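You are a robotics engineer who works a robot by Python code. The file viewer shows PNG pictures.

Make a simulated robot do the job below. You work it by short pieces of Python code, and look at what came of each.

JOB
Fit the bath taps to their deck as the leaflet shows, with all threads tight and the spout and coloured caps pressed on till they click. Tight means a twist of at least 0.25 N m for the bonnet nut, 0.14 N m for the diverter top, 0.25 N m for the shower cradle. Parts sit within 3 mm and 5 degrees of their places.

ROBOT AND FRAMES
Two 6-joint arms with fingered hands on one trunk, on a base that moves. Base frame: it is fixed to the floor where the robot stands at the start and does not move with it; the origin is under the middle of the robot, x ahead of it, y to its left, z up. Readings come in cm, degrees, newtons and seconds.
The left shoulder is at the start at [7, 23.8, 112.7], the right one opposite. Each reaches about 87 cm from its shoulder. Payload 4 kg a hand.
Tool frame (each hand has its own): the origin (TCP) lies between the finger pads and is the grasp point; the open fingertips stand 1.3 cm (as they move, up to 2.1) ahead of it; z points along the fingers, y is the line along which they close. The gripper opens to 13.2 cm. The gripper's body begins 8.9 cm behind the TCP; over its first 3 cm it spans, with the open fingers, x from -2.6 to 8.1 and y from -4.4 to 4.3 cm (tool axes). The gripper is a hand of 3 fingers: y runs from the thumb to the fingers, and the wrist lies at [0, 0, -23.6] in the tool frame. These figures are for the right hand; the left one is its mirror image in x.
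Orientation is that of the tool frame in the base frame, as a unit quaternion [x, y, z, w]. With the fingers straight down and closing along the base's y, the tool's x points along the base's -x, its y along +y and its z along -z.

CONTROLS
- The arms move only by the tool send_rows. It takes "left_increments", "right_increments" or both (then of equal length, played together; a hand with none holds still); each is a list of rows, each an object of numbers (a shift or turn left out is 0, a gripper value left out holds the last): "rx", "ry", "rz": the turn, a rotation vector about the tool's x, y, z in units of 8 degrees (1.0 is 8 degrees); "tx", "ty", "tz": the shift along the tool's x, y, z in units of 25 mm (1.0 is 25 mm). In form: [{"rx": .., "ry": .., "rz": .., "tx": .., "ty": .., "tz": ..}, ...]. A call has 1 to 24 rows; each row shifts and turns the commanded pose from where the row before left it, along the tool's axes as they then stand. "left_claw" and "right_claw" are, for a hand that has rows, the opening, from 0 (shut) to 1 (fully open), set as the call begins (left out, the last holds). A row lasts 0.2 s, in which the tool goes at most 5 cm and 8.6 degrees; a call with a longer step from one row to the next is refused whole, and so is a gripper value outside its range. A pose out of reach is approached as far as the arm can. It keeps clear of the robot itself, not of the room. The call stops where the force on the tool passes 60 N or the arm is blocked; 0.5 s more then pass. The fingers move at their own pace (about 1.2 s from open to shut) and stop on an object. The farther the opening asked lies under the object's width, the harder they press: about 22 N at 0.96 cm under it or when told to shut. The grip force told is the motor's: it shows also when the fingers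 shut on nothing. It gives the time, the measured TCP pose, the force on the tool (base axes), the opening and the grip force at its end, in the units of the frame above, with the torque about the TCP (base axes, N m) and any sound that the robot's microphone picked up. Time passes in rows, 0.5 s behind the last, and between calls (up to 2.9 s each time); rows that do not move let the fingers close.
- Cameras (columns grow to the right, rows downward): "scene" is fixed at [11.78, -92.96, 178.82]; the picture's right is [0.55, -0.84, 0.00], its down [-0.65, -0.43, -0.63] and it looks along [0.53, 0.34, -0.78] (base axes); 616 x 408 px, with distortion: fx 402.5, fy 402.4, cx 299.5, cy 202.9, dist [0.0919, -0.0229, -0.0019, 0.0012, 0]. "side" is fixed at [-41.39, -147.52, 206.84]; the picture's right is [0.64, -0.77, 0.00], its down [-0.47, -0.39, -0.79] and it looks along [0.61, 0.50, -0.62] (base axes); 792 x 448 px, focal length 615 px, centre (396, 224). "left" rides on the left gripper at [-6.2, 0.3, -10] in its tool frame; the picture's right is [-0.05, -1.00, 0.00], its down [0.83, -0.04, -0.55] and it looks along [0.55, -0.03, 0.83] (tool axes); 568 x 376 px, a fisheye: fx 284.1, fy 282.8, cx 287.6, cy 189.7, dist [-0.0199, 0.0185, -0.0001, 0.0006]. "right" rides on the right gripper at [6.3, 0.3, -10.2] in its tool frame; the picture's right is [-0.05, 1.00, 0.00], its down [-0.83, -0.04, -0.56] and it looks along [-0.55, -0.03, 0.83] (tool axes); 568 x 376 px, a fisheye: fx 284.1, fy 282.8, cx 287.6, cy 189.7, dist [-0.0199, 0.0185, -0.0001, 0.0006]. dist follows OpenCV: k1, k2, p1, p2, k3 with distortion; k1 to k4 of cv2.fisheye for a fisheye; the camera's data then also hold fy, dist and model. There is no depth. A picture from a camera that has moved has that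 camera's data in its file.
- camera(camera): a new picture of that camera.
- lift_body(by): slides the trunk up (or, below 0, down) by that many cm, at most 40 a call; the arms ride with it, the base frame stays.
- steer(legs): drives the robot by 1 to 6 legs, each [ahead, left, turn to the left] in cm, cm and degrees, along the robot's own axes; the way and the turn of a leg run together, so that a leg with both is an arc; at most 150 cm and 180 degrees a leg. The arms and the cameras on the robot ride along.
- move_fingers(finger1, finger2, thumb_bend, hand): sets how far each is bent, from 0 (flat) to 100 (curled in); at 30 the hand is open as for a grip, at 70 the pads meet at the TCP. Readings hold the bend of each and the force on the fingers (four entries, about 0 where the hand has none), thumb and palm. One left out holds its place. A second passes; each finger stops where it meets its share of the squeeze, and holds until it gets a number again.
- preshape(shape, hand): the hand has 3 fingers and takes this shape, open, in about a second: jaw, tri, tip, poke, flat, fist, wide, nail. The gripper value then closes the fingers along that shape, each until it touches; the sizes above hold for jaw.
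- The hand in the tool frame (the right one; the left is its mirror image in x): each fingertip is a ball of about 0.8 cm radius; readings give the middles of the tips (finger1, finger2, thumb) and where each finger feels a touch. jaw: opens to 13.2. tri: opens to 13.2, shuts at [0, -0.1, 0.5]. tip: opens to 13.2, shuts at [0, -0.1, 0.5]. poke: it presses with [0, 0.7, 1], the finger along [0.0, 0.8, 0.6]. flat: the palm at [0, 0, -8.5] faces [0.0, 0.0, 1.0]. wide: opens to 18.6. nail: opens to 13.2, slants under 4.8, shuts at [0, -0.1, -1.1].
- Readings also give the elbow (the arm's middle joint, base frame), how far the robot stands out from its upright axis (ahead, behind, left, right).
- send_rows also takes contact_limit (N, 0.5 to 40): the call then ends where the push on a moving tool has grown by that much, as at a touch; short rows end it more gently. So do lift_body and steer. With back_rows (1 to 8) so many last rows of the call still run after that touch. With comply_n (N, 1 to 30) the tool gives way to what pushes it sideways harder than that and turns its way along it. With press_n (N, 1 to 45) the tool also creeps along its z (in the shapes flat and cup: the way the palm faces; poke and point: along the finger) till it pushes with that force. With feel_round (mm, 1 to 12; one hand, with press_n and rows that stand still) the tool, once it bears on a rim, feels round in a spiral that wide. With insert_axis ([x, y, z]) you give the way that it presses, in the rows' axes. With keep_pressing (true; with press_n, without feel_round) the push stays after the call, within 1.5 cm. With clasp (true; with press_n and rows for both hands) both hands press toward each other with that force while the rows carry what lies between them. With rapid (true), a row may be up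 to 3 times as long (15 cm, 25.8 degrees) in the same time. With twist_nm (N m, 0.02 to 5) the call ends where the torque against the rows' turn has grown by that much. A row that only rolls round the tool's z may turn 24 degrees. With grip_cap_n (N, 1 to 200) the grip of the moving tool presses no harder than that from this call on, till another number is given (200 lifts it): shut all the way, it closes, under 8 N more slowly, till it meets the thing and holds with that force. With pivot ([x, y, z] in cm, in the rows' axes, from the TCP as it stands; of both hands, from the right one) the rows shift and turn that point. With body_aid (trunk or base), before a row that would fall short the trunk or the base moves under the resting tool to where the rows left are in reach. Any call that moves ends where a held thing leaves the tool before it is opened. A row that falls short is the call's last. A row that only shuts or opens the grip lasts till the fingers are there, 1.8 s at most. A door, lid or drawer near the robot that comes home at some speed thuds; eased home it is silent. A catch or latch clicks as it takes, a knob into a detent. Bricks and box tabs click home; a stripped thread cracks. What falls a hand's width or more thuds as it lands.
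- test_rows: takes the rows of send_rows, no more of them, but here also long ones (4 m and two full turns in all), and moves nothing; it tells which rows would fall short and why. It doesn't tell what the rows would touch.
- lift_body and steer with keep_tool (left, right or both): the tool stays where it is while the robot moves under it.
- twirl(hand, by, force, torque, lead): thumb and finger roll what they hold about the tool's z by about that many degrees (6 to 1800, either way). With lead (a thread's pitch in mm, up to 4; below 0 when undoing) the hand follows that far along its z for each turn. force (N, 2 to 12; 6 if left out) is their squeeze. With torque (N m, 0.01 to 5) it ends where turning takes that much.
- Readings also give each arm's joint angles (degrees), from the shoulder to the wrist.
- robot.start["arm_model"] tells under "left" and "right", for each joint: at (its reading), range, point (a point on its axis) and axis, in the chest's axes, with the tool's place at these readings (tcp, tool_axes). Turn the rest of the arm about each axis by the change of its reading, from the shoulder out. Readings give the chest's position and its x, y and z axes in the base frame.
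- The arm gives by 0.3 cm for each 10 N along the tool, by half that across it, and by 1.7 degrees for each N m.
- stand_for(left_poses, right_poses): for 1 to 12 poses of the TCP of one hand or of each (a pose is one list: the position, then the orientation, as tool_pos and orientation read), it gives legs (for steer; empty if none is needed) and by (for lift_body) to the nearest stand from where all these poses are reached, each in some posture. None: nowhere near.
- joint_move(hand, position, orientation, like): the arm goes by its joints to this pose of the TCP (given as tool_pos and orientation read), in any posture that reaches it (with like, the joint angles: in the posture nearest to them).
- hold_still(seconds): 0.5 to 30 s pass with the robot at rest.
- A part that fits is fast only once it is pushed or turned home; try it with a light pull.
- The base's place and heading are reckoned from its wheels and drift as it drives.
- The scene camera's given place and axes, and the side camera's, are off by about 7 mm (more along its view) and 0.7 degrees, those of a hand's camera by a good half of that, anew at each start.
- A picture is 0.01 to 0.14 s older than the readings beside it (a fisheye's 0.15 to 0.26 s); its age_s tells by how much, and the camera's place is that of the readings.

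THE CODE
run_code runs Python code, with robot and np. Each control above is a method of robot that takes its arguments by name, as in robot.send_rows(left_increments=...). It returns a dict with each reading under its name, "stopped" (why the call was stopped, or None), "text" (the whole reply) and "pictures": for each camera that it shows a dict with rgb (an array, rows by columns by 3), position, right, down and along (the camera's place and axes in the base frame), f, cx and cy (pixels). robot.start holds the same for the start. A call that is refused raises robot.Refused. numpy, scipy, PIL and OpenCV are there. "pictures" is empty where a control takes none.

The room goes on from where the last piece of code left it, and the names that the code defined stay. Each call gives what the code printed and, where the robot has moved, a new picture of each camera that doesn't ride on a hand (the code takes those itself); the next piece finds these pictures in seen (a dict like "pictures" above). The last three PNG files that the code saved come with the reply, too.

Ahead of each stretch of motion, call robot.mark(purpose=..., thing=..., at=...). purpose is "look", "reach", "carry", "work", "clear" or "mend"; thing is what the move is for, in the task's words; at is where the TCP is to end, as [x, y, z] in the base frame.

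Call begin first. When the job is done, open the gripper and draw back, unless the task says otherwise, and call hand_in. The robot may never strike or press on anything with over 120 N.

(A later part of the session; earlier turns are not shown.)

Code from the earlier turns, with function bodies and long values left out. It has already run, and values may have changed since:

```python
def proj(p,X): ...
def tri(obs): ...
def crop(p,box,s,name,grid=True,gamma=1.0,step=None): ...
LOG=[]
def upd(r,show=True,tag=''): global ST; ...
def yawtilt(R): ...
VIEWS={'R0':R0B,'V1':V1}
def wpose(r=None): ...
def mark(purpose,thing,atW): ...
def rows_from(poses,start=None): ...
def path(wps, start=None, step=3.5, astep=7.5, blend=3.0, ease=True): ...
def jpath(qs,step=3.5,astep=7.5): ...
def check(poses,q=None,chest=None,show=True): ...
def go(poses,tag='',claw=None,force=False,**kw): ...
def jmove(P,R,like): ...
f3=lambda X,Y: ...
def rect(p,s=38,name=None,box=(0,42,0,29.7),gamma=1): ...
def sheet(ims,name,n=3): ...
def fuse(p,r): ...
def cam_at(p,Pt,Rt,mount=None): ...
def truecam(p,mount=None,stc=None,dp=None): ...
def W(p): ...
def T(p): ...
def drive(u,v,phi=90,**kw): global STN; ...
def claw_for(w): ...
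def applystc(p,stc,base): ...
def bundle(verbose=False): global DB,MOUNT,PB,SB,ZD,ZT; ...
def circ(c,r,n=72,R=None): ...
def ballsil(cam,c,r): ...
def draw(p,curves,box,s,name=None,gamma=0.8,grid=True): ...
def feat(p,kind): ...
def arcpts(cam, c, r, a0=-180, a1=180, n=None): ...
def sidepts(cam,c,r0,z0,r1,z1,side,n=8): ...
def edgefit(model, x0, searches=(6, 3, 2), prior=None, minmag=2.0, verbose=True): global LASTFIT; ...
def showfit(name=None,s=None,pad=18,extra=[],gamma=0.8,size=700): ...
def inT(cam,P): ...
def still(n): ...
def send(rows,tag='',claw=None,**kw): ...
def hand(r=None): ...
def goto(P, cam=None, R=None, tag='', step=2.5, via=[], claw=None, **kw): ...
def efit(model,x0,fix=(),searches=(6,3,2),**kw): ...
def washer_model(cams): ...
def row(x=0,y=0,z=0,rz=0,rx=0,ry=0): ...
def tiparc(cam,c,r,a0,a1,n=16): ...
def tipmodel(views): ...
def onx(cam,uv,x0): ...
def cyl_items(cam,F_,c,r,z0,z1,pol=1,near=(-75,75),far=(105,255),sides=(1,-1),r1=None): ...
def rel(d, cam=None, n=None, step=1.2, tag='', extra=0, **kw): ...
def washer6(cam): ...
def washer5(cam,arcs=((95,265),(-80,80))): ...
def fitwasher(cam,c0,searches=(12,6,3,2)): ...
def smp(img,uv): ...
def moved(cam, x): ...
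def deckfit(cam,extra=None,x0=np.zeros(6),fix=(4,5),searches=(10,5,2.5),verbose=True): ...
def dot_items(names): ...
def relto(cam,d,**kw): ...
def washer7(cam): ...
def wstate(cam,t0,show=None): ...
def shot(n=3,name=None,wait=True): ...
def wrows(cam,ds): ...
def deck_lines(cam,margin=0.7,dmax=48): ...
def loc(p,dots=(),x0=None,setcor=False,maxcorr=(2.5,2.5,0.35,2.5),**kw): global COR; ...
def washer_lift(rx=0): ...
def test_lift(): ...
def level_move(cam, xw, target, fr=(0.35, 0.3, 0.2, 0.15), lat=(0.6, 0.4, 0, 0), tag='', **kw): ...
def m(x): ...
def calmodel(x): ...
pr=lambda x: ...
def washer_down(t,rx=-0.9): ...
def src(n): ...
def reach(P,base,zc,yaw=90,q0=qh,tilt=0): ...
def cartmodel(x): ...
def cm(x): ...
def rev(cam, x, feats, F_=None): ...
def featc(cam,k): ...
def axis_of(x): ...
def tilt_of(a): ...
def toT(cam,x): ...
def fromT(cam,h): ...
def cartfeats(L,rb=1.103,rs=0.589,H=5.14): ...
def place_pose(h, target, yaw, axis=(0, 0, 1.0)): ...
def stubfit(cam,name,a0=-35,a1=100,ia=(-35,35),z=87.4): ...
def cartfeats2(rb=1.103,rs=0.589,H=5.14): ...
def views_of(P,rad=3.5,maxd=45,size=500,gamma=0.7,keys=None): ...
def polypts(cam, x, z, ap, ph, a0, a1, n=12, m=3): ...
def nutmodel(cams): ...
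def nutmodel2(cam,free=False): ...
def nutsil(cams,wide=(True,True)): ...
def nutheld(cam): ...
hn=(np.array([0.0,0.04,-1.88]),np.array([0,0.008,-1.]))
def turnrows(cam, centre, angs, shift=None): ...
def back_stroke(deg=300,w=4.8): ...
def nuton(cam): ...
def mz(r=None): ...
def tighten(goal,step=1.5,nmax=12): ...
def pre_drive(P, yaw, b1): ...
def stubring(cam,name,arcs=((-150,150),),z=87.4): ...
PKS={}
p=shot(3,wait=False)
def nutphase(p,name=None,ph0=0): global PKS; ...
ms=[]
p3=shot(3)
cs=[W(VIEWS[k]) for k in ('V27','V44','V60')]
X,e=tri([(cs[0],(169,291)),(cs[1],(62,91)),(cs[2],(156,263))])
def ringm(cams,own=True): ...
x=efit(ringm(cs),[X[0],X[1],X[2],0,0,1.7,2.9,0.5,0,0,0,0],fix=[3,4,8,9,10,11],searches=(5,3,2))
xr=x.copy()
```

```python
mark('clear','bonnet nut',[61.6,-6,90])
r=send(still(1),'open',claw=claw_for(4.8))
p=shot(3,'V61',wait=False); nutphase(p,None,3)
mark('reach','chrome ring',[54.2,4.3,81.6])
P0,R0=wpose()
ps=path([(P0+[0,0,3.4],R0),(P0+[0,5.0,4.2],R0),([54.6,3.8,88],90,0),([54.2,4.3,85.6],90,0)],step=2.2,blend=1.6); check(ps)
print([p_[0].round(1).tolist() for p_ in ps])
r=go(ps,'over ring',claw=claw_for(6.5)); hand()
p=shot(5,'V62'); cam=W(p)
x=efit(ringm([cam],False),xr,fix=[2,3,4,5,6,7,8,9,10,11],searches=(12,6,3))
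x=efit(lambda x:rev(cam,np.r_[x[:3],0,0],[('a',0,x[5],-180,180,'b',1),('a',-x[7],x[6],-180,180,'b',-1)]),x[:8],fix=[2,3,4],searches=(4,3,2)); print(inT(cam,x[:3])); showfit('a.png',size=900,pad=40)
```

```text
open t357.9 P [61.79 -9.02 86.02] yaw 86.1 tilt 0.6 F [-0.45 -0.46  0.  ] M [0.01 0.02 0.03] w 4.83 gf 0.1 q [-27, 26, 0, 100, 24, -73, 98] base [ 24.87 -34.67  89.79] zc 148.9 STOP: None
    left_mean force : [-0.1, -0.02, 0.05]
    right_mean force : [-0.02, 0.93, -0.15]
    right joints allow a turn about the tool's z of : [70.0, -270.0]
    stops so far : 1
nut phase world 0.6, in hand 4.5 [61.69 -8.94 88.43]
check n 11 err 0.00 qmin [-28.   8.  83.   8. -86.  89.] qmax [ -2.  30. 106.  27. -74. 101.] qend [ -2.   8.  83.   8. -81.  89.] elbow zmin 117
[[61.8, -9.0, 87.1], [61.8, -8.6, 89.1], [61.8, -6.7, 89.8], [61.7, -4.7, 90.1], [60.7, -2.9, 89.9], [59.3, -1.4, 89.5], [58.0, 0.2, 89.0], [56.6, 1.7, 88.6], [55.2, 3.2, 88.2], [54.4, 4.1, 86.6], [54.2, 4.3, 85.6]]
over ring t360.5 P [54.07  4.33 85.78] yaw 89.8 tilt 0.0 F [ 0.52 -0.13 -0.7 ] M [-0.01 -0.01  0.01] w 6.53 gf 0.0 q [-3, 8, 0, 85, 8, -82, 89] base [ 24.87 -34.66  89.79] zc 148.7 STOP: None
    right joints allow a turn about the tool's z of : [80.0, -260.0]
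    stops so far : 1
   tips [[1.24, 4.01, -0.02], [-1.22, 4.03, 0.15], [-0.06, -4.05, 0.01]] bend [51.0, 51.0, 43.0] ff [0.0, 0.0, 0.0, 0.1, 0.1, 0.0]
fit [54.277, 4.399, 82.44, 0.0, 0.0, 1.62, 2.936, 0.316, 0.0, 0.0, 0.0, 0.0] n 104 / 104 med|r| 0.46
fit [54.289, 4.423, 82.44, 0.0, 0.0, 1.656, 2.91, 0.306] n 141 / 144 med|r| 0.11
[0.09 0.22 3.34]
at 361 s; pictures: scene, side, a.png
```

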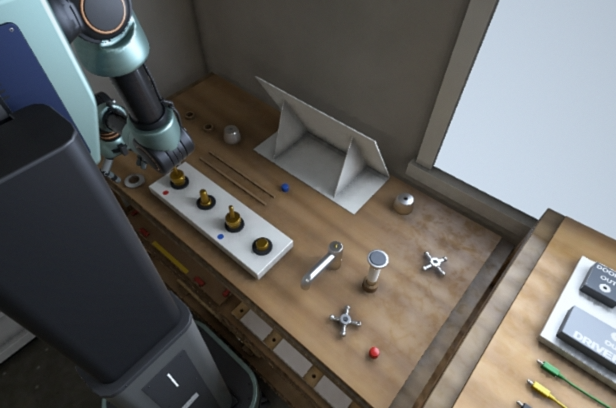

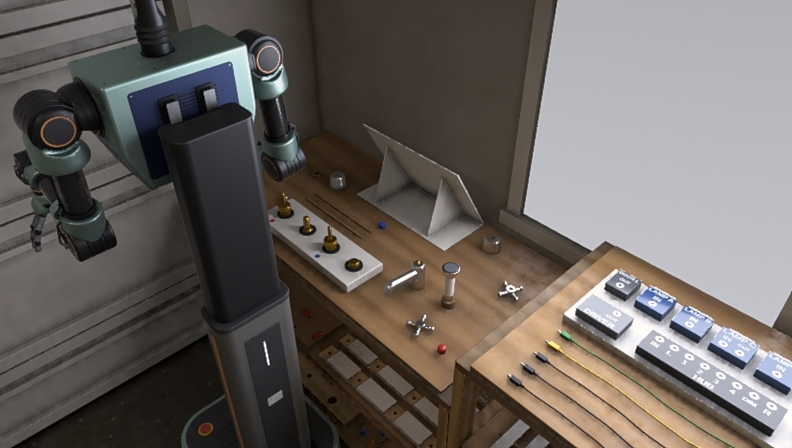

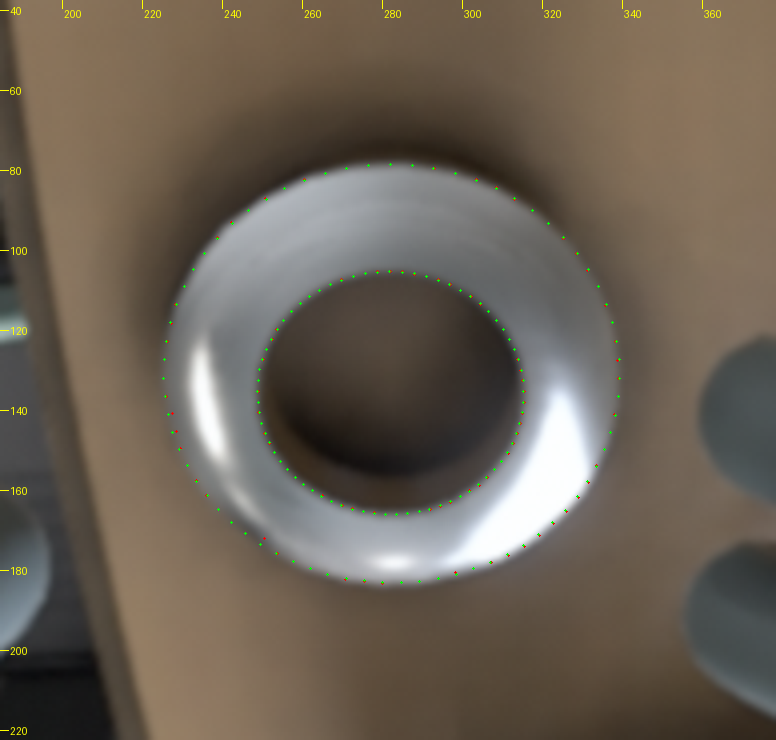

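```python
t=inT(cam,x[:3]); d=np.array([t[0]-0.0,t[1]-0.08,t[2]+0.0])
rows=[row(d[0]*0.6,d[1]*0.6,d[2]*0.3),row(d[0]*0.4,d[1]*0.4,d[2]*0.3),row(z=d[2]*0.2),row(z=d[2]*0.12),row(z=d[2]*0.08)]
r=send(rows+still(3),'down',press_n=3); hand()
r=send(still(4),'narrow',claw=claw_for(5.5),press_n=4); hand()
p=shot(3,wait=False); crop(p,(150,60,420,280),4,'a.png',gamma=0.8)
```

```text
down t362.8 P [54.14  4.4  82.09] yaw 89.6 tilt 0.3 F [-0.32 -1.45  4.9 ] M [-0.03 -0.17 -0.05] w 6.53 gf 0.0 q [-1, 7, 0, 75, 7, -75, 88] base [ 24.87 -34.66  89.79] zc 148.9 STOP: None
    left_mean force : [-0.11, -0.24, -0.23]
    right_mean force : [0.22, -0.99, 5.09]
    right_touch : [[1.04, 4.01, 1.01], [-1.19, 4.14, 0.93], None]
    right joints allow a turn about the tool's z of : [80.0, -260.0]
    stops so far : 1
   tips [[1.2, 4.1, 0.12], [-1.22, 4.13, 0.09], [-0.06, -4.05, 0.01]] bend [51.0, 51.0, 43.0] ff [2.1, 2.3, 0.0, 0.0, 0.1, 0.1]
narrow t365.1 P [54.13  4.39 81.81] yaw 89.8 tilt 0.2 F [-0.21 -0.73  1.1 ] M [-0.01  0.01  0.04] w 5.56 gf 4.1 q [0, 7, 0, 74, 7, -74, 88] base [ 24.87 -34.66  89.79] zc 148.9 STOP: None
    left_mean force : [-0.26, 0.17, 0.22]
    right_mean force : [0.05, -0.38, 2.09]
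    right_touch : [[1.07, 2.75, -0.48], [-0.92, 2.83, -0.46], [-0.04, -3.01, -0.11]]
    right joints allow a turn about the tool's z of : [80.0, -260.0]
    stops so far : 1
   tips [[1.21, 3.4, -0.47], [-1.18, 3.37, -0.54], [0.04, -3.53, -0.49]] bend [57.0, 56.0, 42.0] ff [1.2, 1.6, 0.1, 0.0, 5.0, 0.1]
at 365 s; pictures: scene, side, a.png
```

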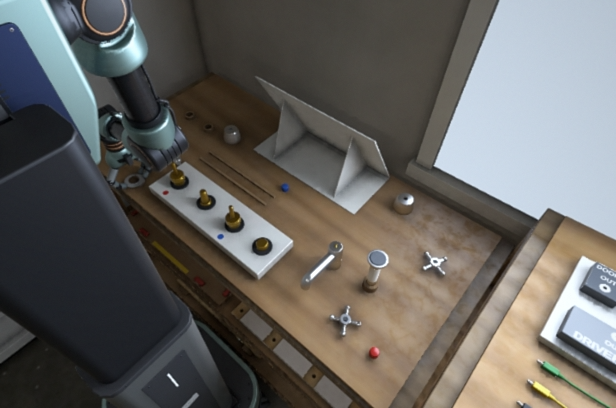

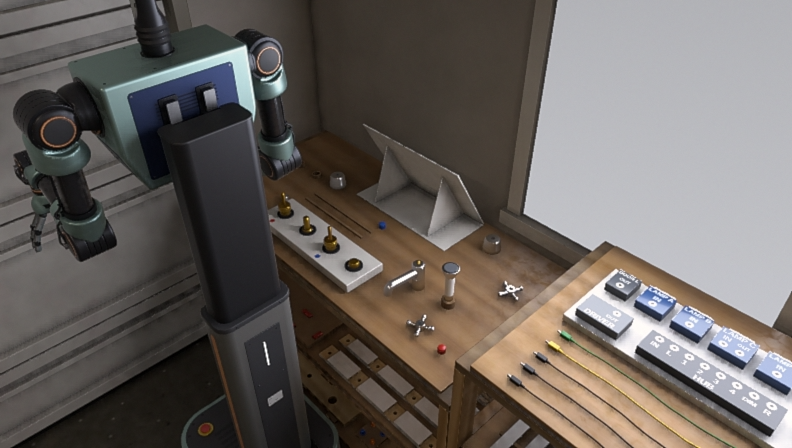

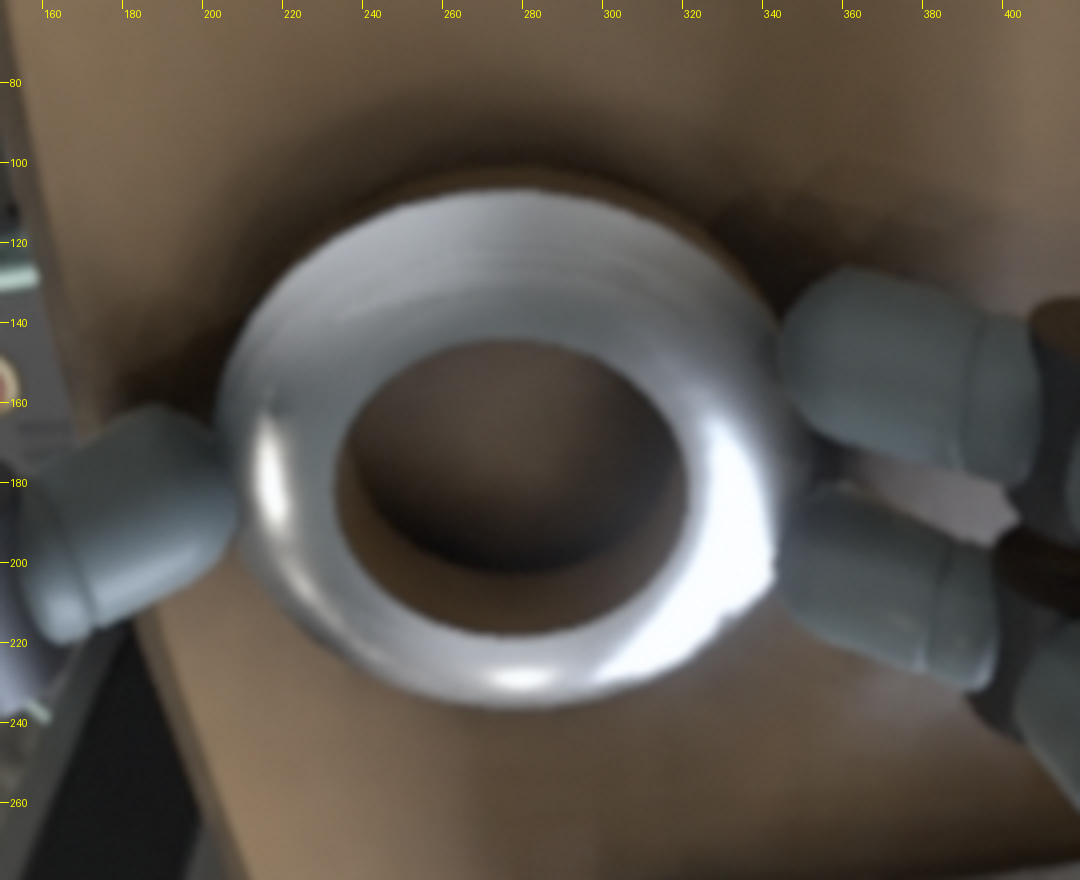

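```python
r=send(still(4),'seat',press_n=7); hand()
r=send(still(1),'pinch',claw=0,press_n=5,grip_cap_n=10); hand()
mark('carry','chrome ring',[61.83,-21.16,85.3])
r=send([row(z=-0.25),row(z=-0.45),row(z=-0.7)],'lift'); hand()
p=shot(4,'V63'); cam=W(p)
def ringfeats(rh=1.656,R=2.91,dz=0.306): return [('a',0,rh,-180,180,'b',1),('a',-dz,R,-55,55,'b',-1),('a',-dz,R,135,230,'b',-1)]
xg=efit(lambda x:rev(cam,x,ringfeats()),fromT(cam,(np.array([0,0.05,-0.7]),np.array([0,0,-1.]))),searches=(8,5,3,2)); hr=toT(cam,xg); print(hr); showfit('a.png',size=900,pad=40)
```

```text
seat t366.4 P [54.16  4.54 81.49] yaw 89.9 tilt 0.4 F [ 0.09 -2.31  5.8 ] M [-0.05  0.17  0.03] w 5.42 gf 0.2 q [0, 7, 0, 74, 8, -73, 88] base [ 24.87 -34.66  89.79] zc 148.9 STOP: None
    left_mean force : [0.18, 0.0, 0.01]
    right_mean force : [0.51, -1.13, 3.86]
    right_touch : [None, [-0.84, 2.8, -0.79], [-0.15, -3.26, 0.26]]
    right joints allow a turn about the tool's z of : [80.0, -260.0]
    stops so far : 1
   tips [[1.24, 3.49, -0.65], [-1.22, 3.48, -0.69], [0.03, -3.58, -0.74]] bend [56.0, 56.0, 42.0] ff [0.0, 0.5, 0.1, 0.0, 7.1, 0.0]
pinch t367.3 P [54.18  4.49 81.38] yaw 89.8 tilt 0.4 F [-1.64  0.19  2.6 ] M [-0.03  0.07  0.02] w 5.33 gf 10.2 q [0, 7, 0, 74, 8, -73, 88] base [ 24.87 -34.66  89.79] zc 148.9 STOP: None
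    right_touch : [[0.97, 2.73, -0.67], [-0.85, 2.77, -0.74], [-0.03, -2.93, -0.51]]
    right joints allow a turn about the tool's z of : [80.0, -260.0]
    stops so far : 1
   tips [[1.27, 3.4, -0.7], [-1.15, 3.34, -0.72], [-0.09, -3.46, -0.73]] bend [58.0, 57.0, 42.0] ff [3.8, 3.7, 0.0, 0.0, 10.4, 0.0]
lift t368.4 P [54.13  4.47 82.98] yaw 89.8 tilt 0.1 F [-0.36  0.46 -0.9 ] M [0.01 0.02 0.  ] w 5.24 gf 10.2 q [-1, 7, 0, 77, 7, -76, 88] base [ 24.87 -34.66  89.79] zc 148.8 STOP: None
    right_touch : [[1.02, 2.75, -0.83], [-0.97, 2.71, -0.65], [0.07, -2.91, -0.7]]
    right joints allow a turn about the tool's z of : [80.0, -260.0]
    stops so far : 1
   tips [[1.17, 3.16, -0.86], [-1.15, 3.34, -0.72], [-0.09, -3.46, -0.73]] bend [58.0, 58.0, 42.0] ff [4.2, 3.0, 0.0, 0.0, 7.3, 0.1]
fit [54.143, 4.432, 84.078, 4.646, -0.657] n 107 / 113 med|r| 0.11
(array([-0.02,  0.01, -1.12]), array([-0.08, -0.01, -1.  ]))
at 369 s; pictures: scene, side, a.png
```

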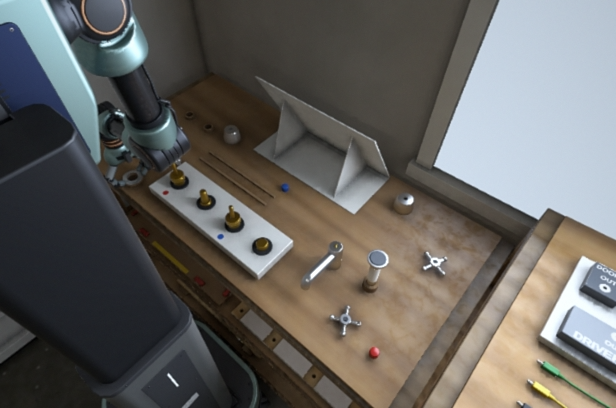

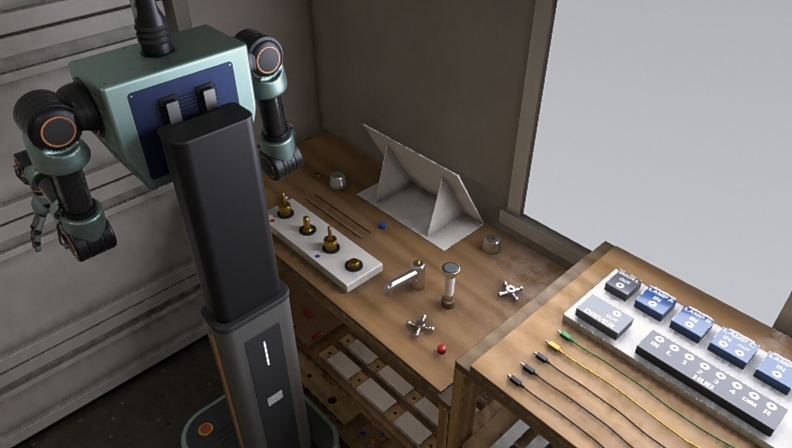

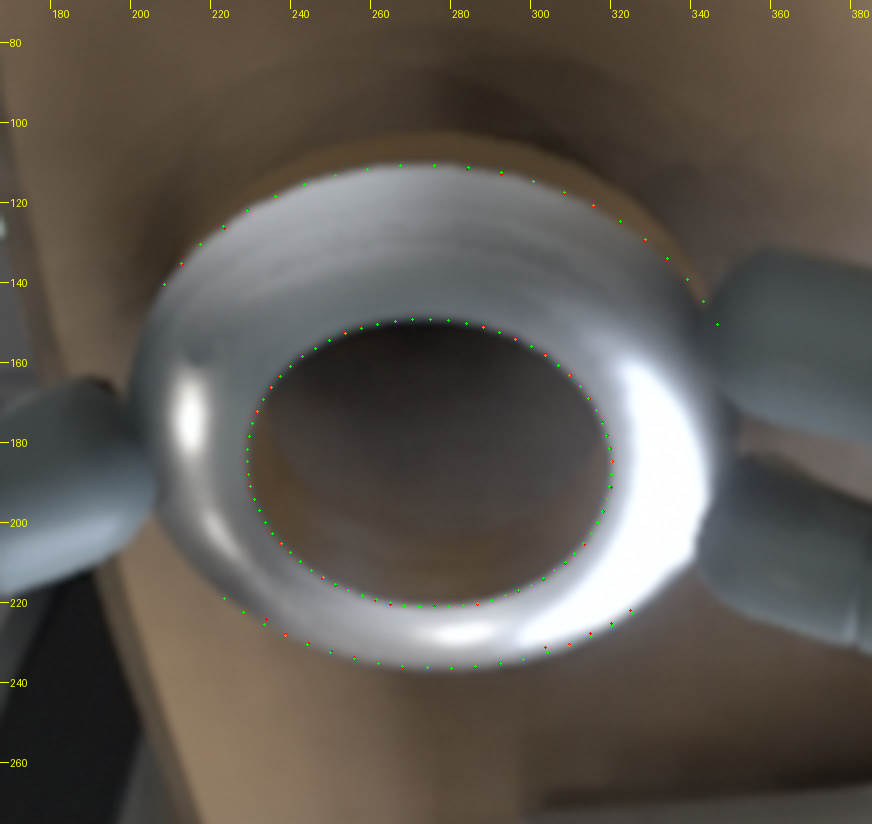

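```python
Pp,Rp=place_pose(hr,[61.83,-21.16,89.9+1.12+0.9],90); print(Pp,yawtilt(Rp))
P0,R0=wpose()
ps=path([P0+[0.3,0,4],[56.5,1.5,92],[60,-5.5,94.8],[61.5,-13.3,94.3],(Pp,Rp)],step=3,blend=2.5); e,Q=check(ps)
print([(p_[0].round(1).tolist(),int(q[0])) for p_,q in zip(ps,Q)])
r=go(ps,'hover'); hand()
p=shot(4,'V64'); crop(p,(0,0,568,376),2.5,'a.png',gamma=0.8); cam=loc(p,('cold',))
xg=efit(lambda x:rev(cam,x,ringfeats()),fromT(cam,hr),searches=(8,5,3,2)); hr=toT(cam,xg); print(hr); showfit('b.png',size=700,pad=40)
```

```text
[ 61.81 -21.23  90.8 ] (np.float64(90.02621209989589), np.float64(4.61011902379827))
check n 13 err 0.00 qmin [-51.   8.  81.   8. -93.  89.] qmax [ -2.  43. 119.  34. -66. 110.] qend [-51.  42. 118.  31. -66. 109.] elbow zmin 117
[([54.3, 4.5, 84.4], -1), ([54.7, 4.1, 87.2], -3), ([55.6, 2.9, 89.7], -5), ([56.6, 1.2, 91.8], -9), ([57.8, -1.1, 93.0], -13), ([59.0, -3.5, 94.0], -18), ([60.0, -6.2, 94.6], -23), ([60.7, -9.0, 94.6], -29), ([61.2, -11.8, 94.4], -35), ([61.5, -14.6, 93.7], -41), ([61.7, -17.3, 92.6], -45), ([61.8, -19.9, 91.4], -49), ([61.8, -21.2, 90.8], -51)]
hover t372.1 P [ 62.   -21.17  90.31] yaw 90.2 tilt 4.4 F [ 0.01 -0.1  -1.8 ] M [-0.05 -0.02  0.  ] w 5.23 gf 10.0 q [-51, 41, 0, 117, 30, -65, 108] base [ 24.87 -34.66  89.79] zc 148.8 STOP: None
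    right_touch : [[0.98, 2.61, -0.77], [-0.88, 2.67, -0.77], [0.12, -2.81, -0.7]]
    right joints allow a turn about the tool's z of : [60.0, -280.0]
    stops so far : 1
   tips [[1.17, 3.16, -0.86], [-1.15, 3.34, -0.72], [-0.09, -3.46, -0.73]] bend [58.0, 58.0, 42.0] ff [4.2, 3.1, 0.1, 0.0, 7.3, 0.0]
fit [0.152, -0.005, 0.102, -0.085, 0.0, 0.0] n 217 / 217 med|r| 0.10
   TCP true [ 62.22 -21.18  90.38] corr [ 0.15 -0.01  0.1  -0.09]
fit [62.374, -21.049, 91.548, 0.396, 3.162] n 72 / 113 med|r| 0.36
(array([ 0.04,  0.14, -1.18]), array([-0.08,  0.04, -1.  ]))
at 373 s; pictures: scene, side, a.png, b.png
```

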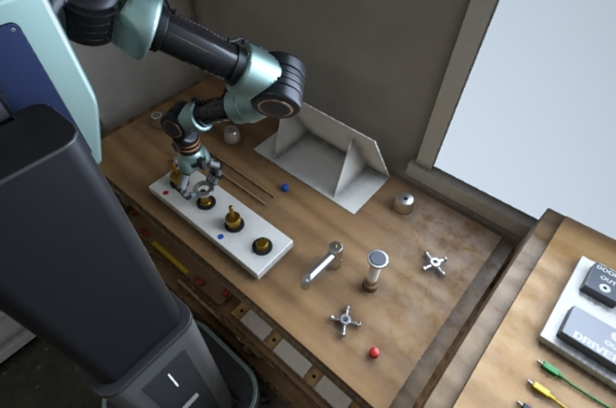

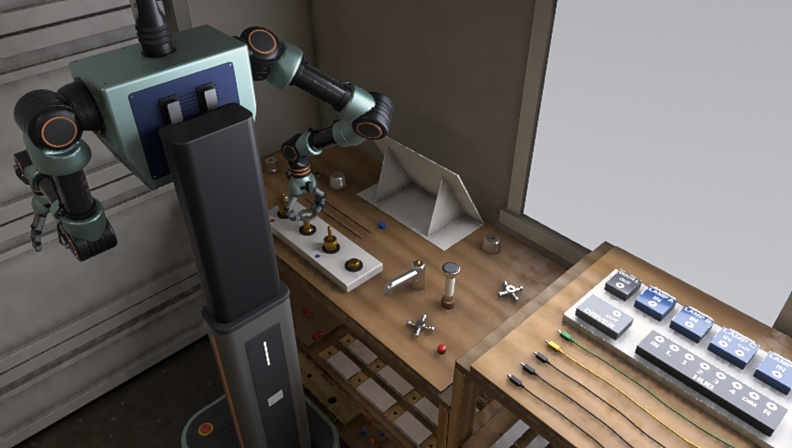

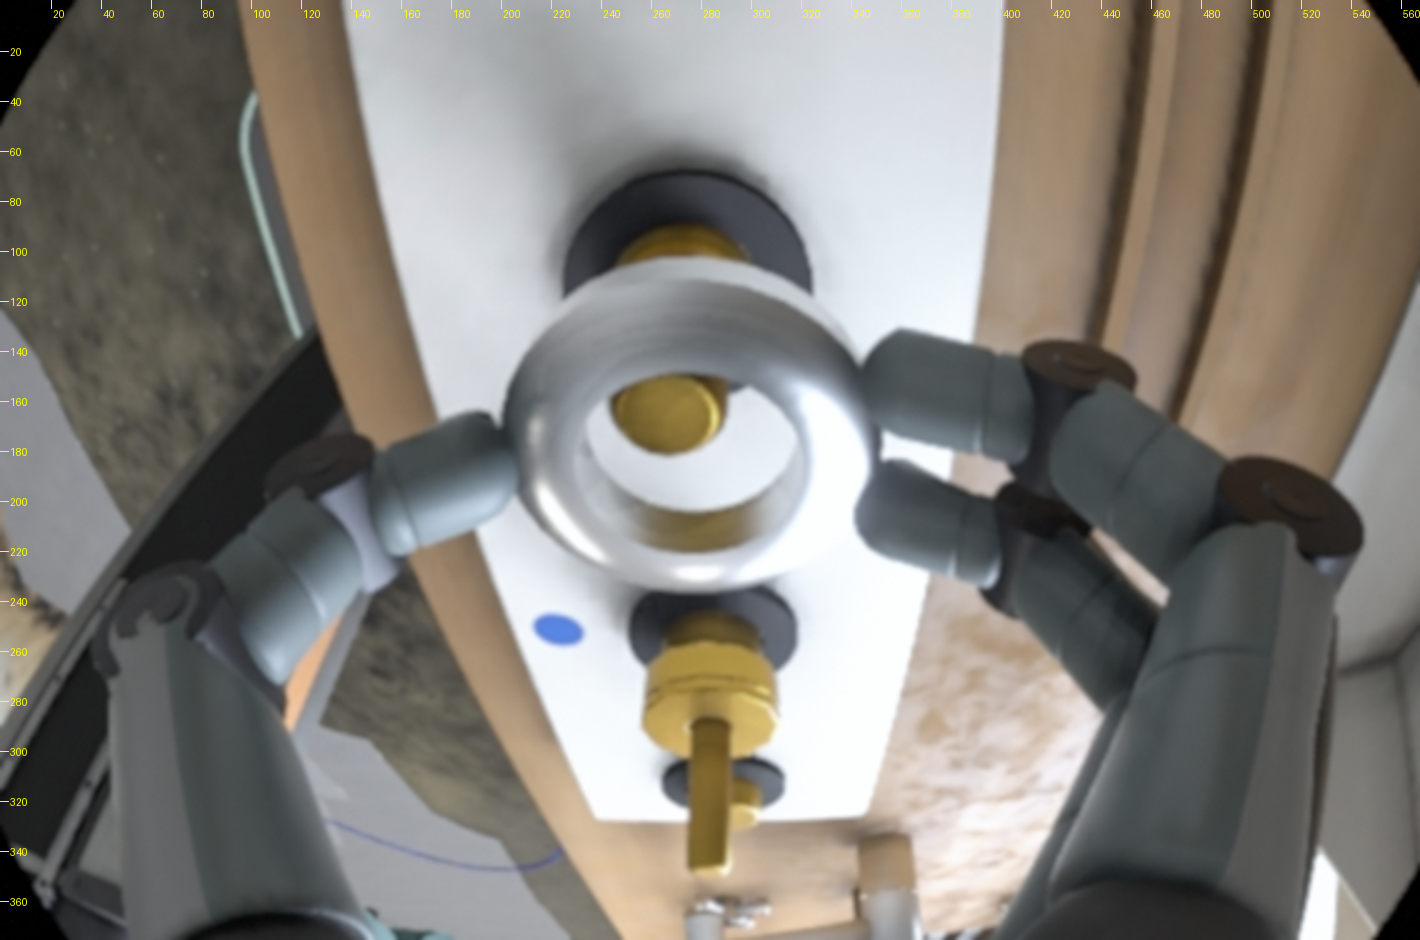

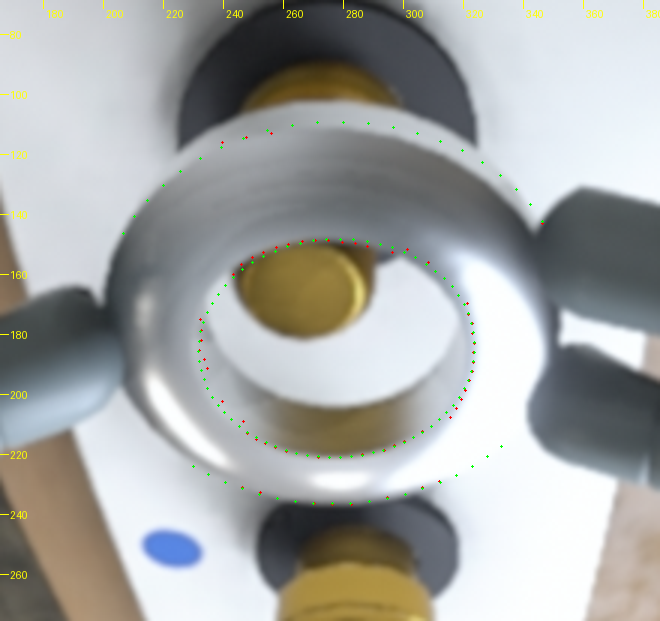

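```python
hr=(np.array([-0.02,0.01,-1.12]),np.array([-0.08,-0.01,-1.])/1.003)
def ringfeats2(H=1.12,rh=1.656,R=2.91,dz=0.306): return [('a',0,rh,-75,75,'lum',0),('a',0,rh,135,225,'b',1),('a',-H,rh,130,230,'lum',-1),('a',-dz,R,-50,50,'lum',1),('a',-dz,R,165,200,'lum',-1)]
xg=efit(lambda x:rev(cam,x,ringfeats2(x[5])),np.r_[fromT(cam,hr),1.12],searches=(3,2,2)); h2=toT(cam,xg); print(h2); showfit('b.png',size=700,pad=30); HR=xg[5]
xg=fromT(cam,((hr[0]+h2[0])/2,(hr[1]+h2[1])/2))
r=level_move(cam,xg,[61.83,-21.16,85.55+1.12+0.45],fr=(0.08,0.15,0.25,0.25,0.17,0.1),lat=(0.6,0.4,0,0,0,0),tag='lower')
p=shot(4,'V65'); cam=loc(p,('cold',))
xg=efit(lambda x:rev(cam,x,ringfeats2(HR)),fromT(cam,h2),searches=(3,2,2)); print(toT(cam,xg))
draw(cam,[(l[1],0) for l in LASTFIT]+[(proj(cam,arcpts(cam,[61.83,-21.16,85.5],1.58)[0]),1),(proj(cam,arcpts(cam,[61.83,-21.16,89.9],0.8)[0]),2)],(190,70,365,280),5,'a.png')
```

```text
fit [62.243, -21.207, 91.342, -1.275, -0.21, 1.075] n 90 / 95 med|r| 0.21
(array([-0.1 ,  0.01, -0.96]), array([-0.05, -0.02, -1.  ]))
lower t374.1 P [ 61.47 -21.26  85.97] yaw 90.4 tilt 4.1 F [ 0.28  0.94 -1.3 ] M [ 0.   -0.03 -0.03] w 5.23 gf 9.8 q [-46, 31, 0, 108, 26, -64, 100] base [ 24.87 -34.66  89.79] zc 148.8 STOP: None
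    right_touch : [[0.98, 2.67, -0.81], [-0.88, 2.68, -0.71], [0.07, -2.79, -0.72]]
    right joints allow a turn about the tool's z of : [70.0, -270.0]
    stops so far : 1
fit [0.25, 0.083, 0.116, -0.201, 0.0, 0.0] n 209 / 209 med|r| 0.10
   TCP true [ 61.79 -21.18  86.07] corr [ 0.25  0.08  0.12 -0.2 ]
fit [61.808, -21.236, 87.003, -1.989, 0.664] n 42 / 95 med|r| 0.27
(array([-0.12,  0.01, -0.93]), array([-0.03,  0.  , -1.  ]))
at 375 s; pictures: scene, side, b.png, a.png
```

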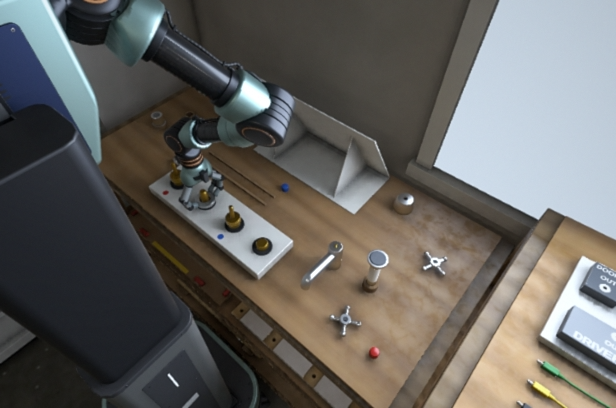

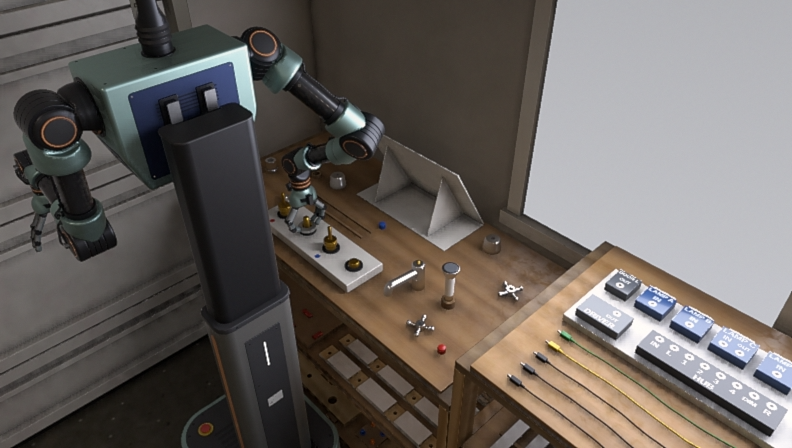

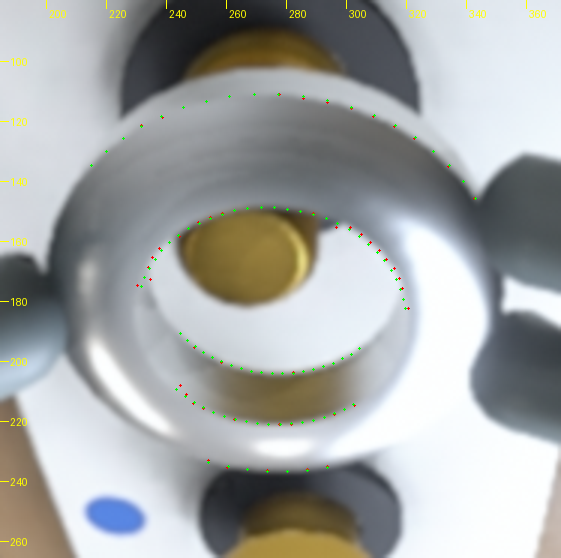

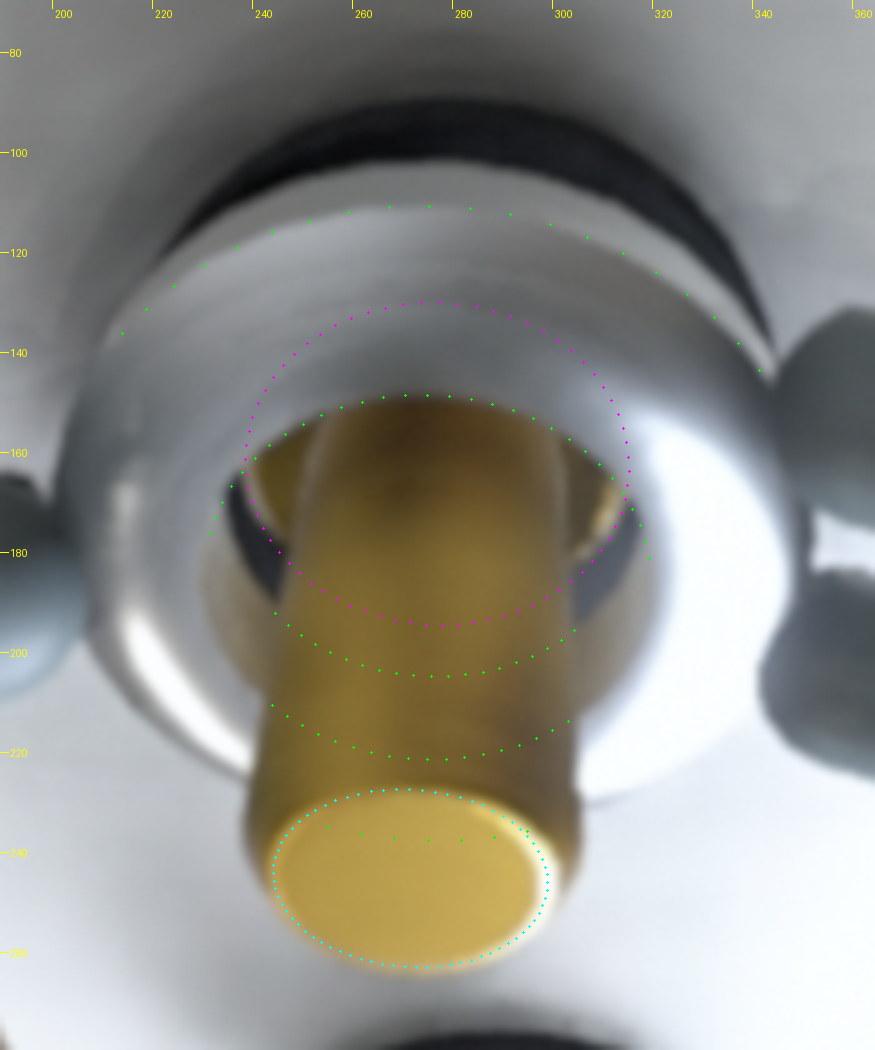

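```python
ds=[[0.02,0.03,-0.2],[0,0,-0.25],[0,0,-0.25],[0,0,-0.25],[0,0,-0.2],[0,0,-0.2]]
r=send(wrows(cam,ds),'down',contact_limit=3); hand()
p=shot(3,'V66',wait=False); crop(p,(170,70,385,300),4.5,'a.png',gamma=0.8)
sheet(views_of([88.1,-4.1,83.6],rad=4.5,maxd=40,size=500)[:6],'b.png')
```

```text
down t376.3 P [ 61.66 -21.17  85.11] yaw 90.2 tilt 4.0 F [ 1.22 -0.05 -1.  ] M [ 0.    0.05 -0.02] w 5.18 gf 9.6 q [-45, 30, 0, 106, 25, -64, 98] base [ 24.87 -34.66  89.79] zc 148.8 STOP: stopped in row 6 (right hand): the force on the tool changed by as much as was asked; the commanded pose now lies on the row's line, as far along as the tool got
    right_touch : [[0.99, 2.75, -0.98], [-0.86, 2.71, -0.74], [0.08, -2.78, -0.77]]
    right joints allow a turn about the tool's z of : [70.0, -270.0]
    stops so far : 1
    stopped in row 6 (right hand) : the force on the tool changed by as much as was asked; the commanded pose now lies on the row's line, as far along as the tool got
   tips [[1.13, 3.41, -0.92], [-1.15, 3.34, -0.72], [-0.09, -3.46, -0.73]] bend [58.0, 58.0, 42.0] ff [4.4, 3.3, 0.0, 0.0, 7.4, 0.1]
[('V43', 19), ('V33', 23), ('V44', 25), ('V39', 29), ('V37', 30), ('V36', 32), ('V27', 34), ('V26', 38), ('V32', 39)]
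at 376 s; pictures: scene, side, a.png, b.png
```

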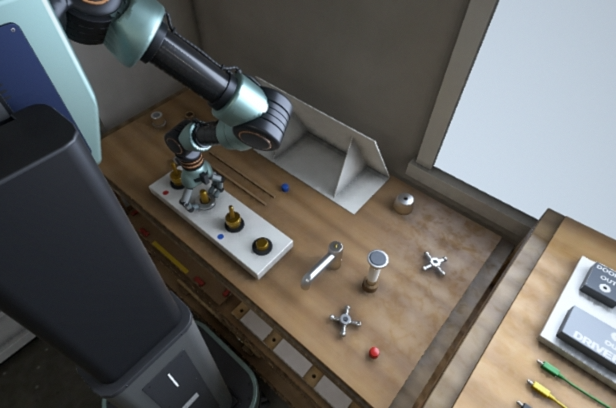

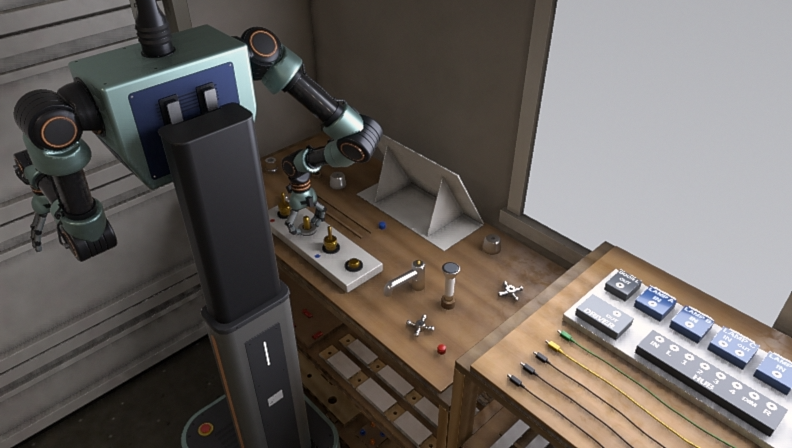

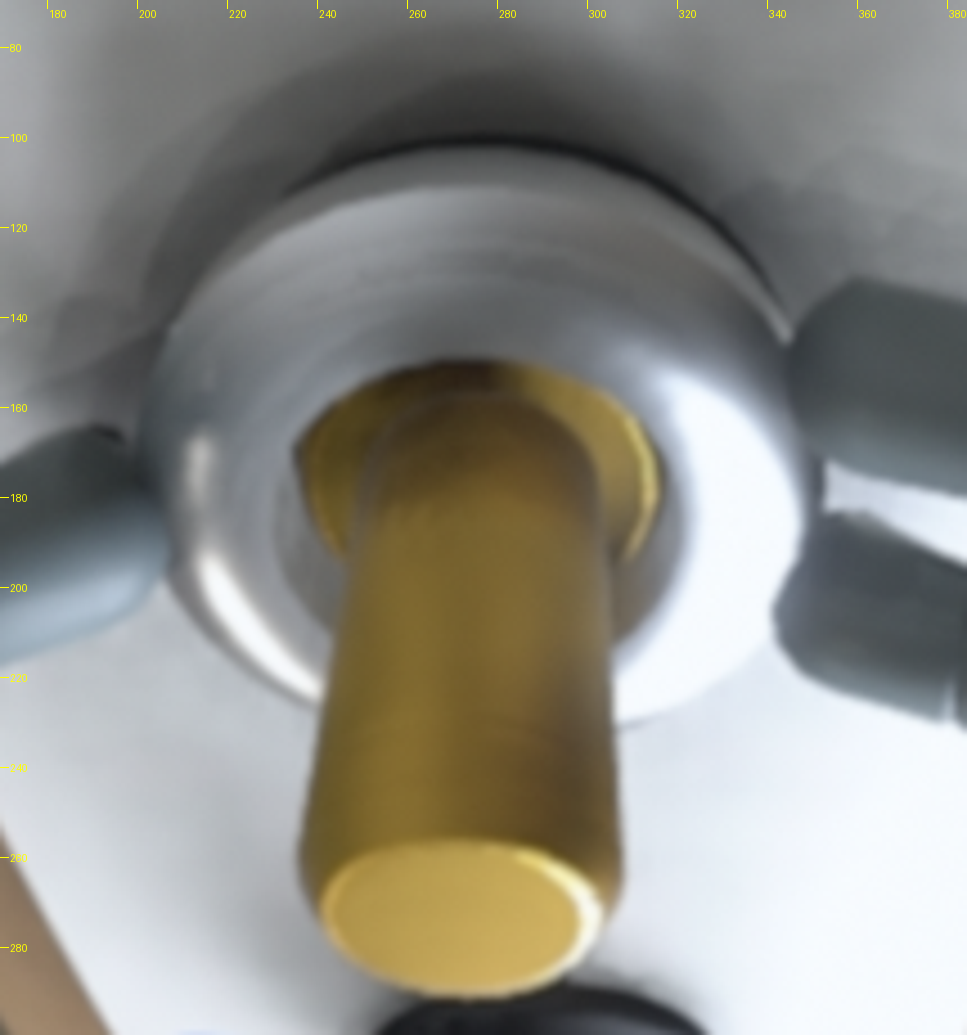

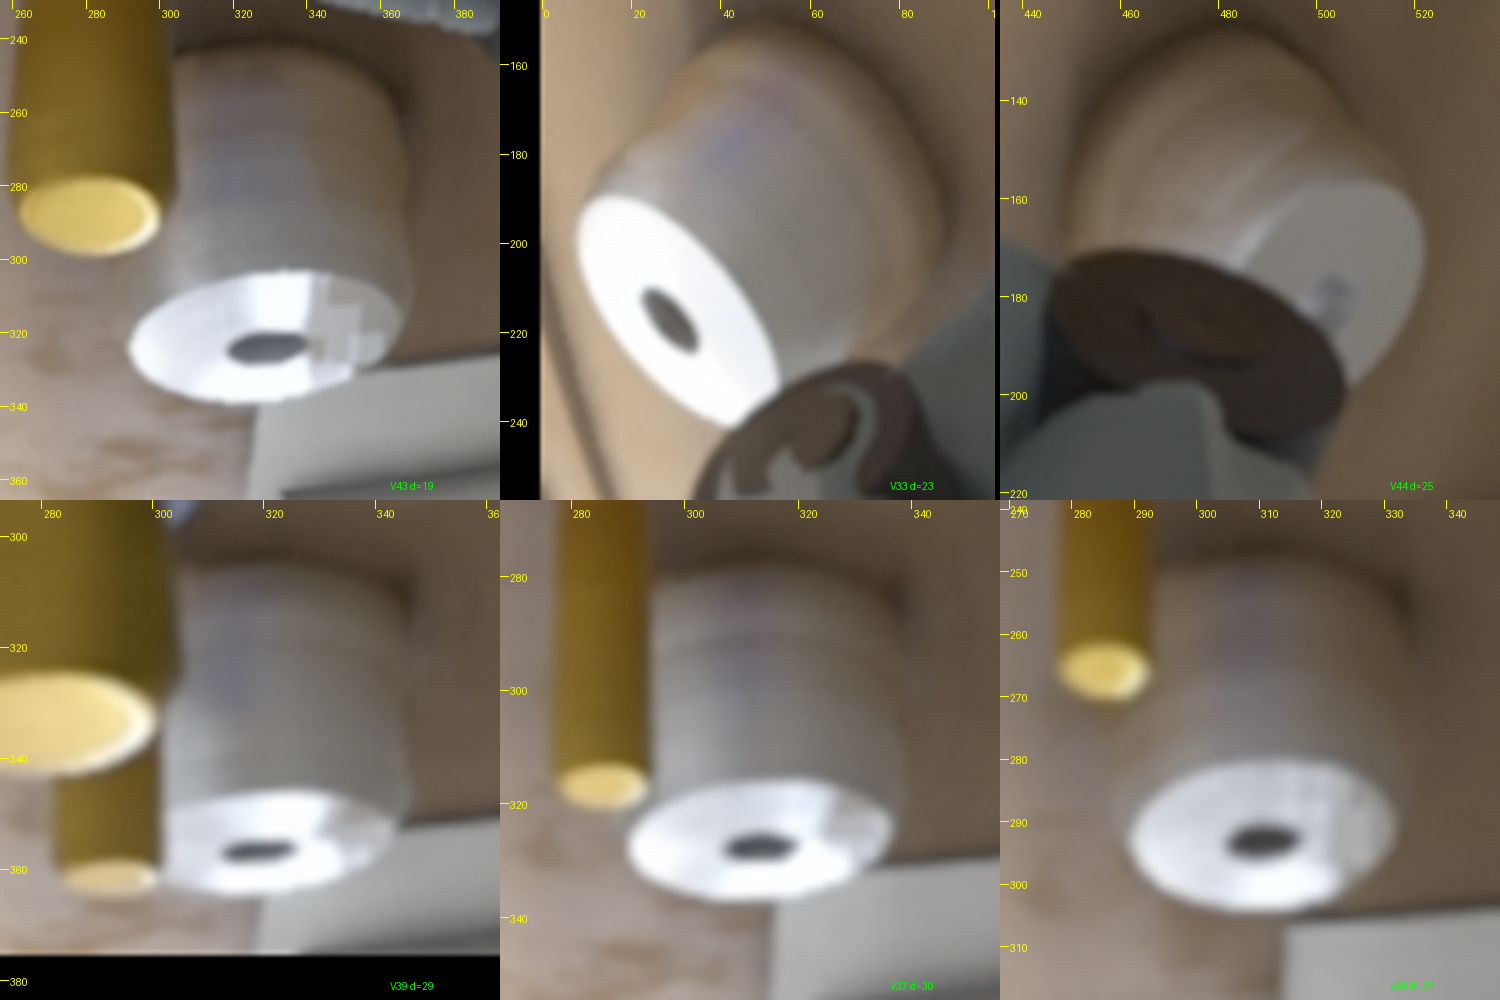

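```python
mark('clear','chrome ring',[61.7,-21.2,87])
cam=W(p)
r=send(wrows(cam,[[0,0,.3],[0,0,.4],[0,0,.8]]),'release',claw=claw_for(6.6)); hand()
p=shot(4,'V67'); cam=loc(p,('cold',),setcor=True)
xg=efit(lambda x:rev(cam,x,[('a',0,1.656,-120,120,'lum',0),('a',-0.306,2.91,-70,70,'lum',1),('a',-1.08,2.91,-40,40,'lum',-1)]),[61.83,-21.16,86.0,0,0],fix=[0,1],searches=(4,3,2)); showfit('a.png',size=700,pad=50)
cs=[W(VIEWS[k]) for k in ('V43','V33','V37','V36')]
def shm(x):
    out=[]
    for c in cs: out+=rev(c,x,[('a',0,x[5],-180,180 if c is not cs[1] else 100,'lum',-1),('a',0,x[6],-180,180,'lum',1)])
    return out
xs=efit(shm,[88.1,-4.0,85.6,0,0,2.2,0.62],fix=[3,4],searches=(5,3,2))
ims=[]
for c in cs[:2]+[W(VIEWS['V44']),W(VIEWS['V55'])]:
    ctr=xs[:2] if len(ims)<3 else np.array([100.14,-65.58])
    uv=proj(c,np.r_[ctr,83.5]); h=58 if len(ims)<3 else 40
    ims.append(draw(c,[(proj(c,arcpts(c,np.r_[ctr,z],r_,n=90)[0]),k) for z,r_,k in ((xs[2],xs[5],0),(81.3,2.85,1),(82.7,2.8,2),(84.1,2.6,4))],(uv[0]-h,uv[1]-h,uv[0]+h,uv[1]+h),350/h,gamma=0.7))
sheet(ims,'b.png',2)
```

```text
release t377.4 P [ 61.68 -21.1   86.71] yaw 90.2 tilt 4.0 F [-0.23  0.98  0.1 ] M [ 0.   -0.02 -0.02] w 6.39 gf 0.0 q [-47, 32, 0, 110, 26, -65, 101] base [ 24.87 -34.66  89.79] zc 148.8 STOP: None
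    right joints allow a turn about the tool's z of : [70.0, -270.0]
    stops so far : 1
   tips [[1.19, 4.13, 0.12], [-1.24, 4.03, 0.07], [-0.02, -4.11, 0.0]] bend [51.0, 51.0, 42.0] ff [0.0, 0.0, 0.0, 0.0, 0.1, 0.0]
fit [0.134, -0.015, 0.078, -0.118, 0.0, 0.0] n 206 / 206 med|r| 0.09
   TCP true [ 61.76 -21.19  86.81] corr [ 0.13 -0.01  0.08 -0.12]
fit [61.83, -21.16, 86.175, -5.207, -1.389] n 57 / 92 med|r| 0.51
fit [88.089, -3.806, 85.699, 0.0, 0.0, 2.224, 0.595] n 550 / 560 med|r| 0.30
at 378 s; pictures: scene, side, a.png, b.png
```

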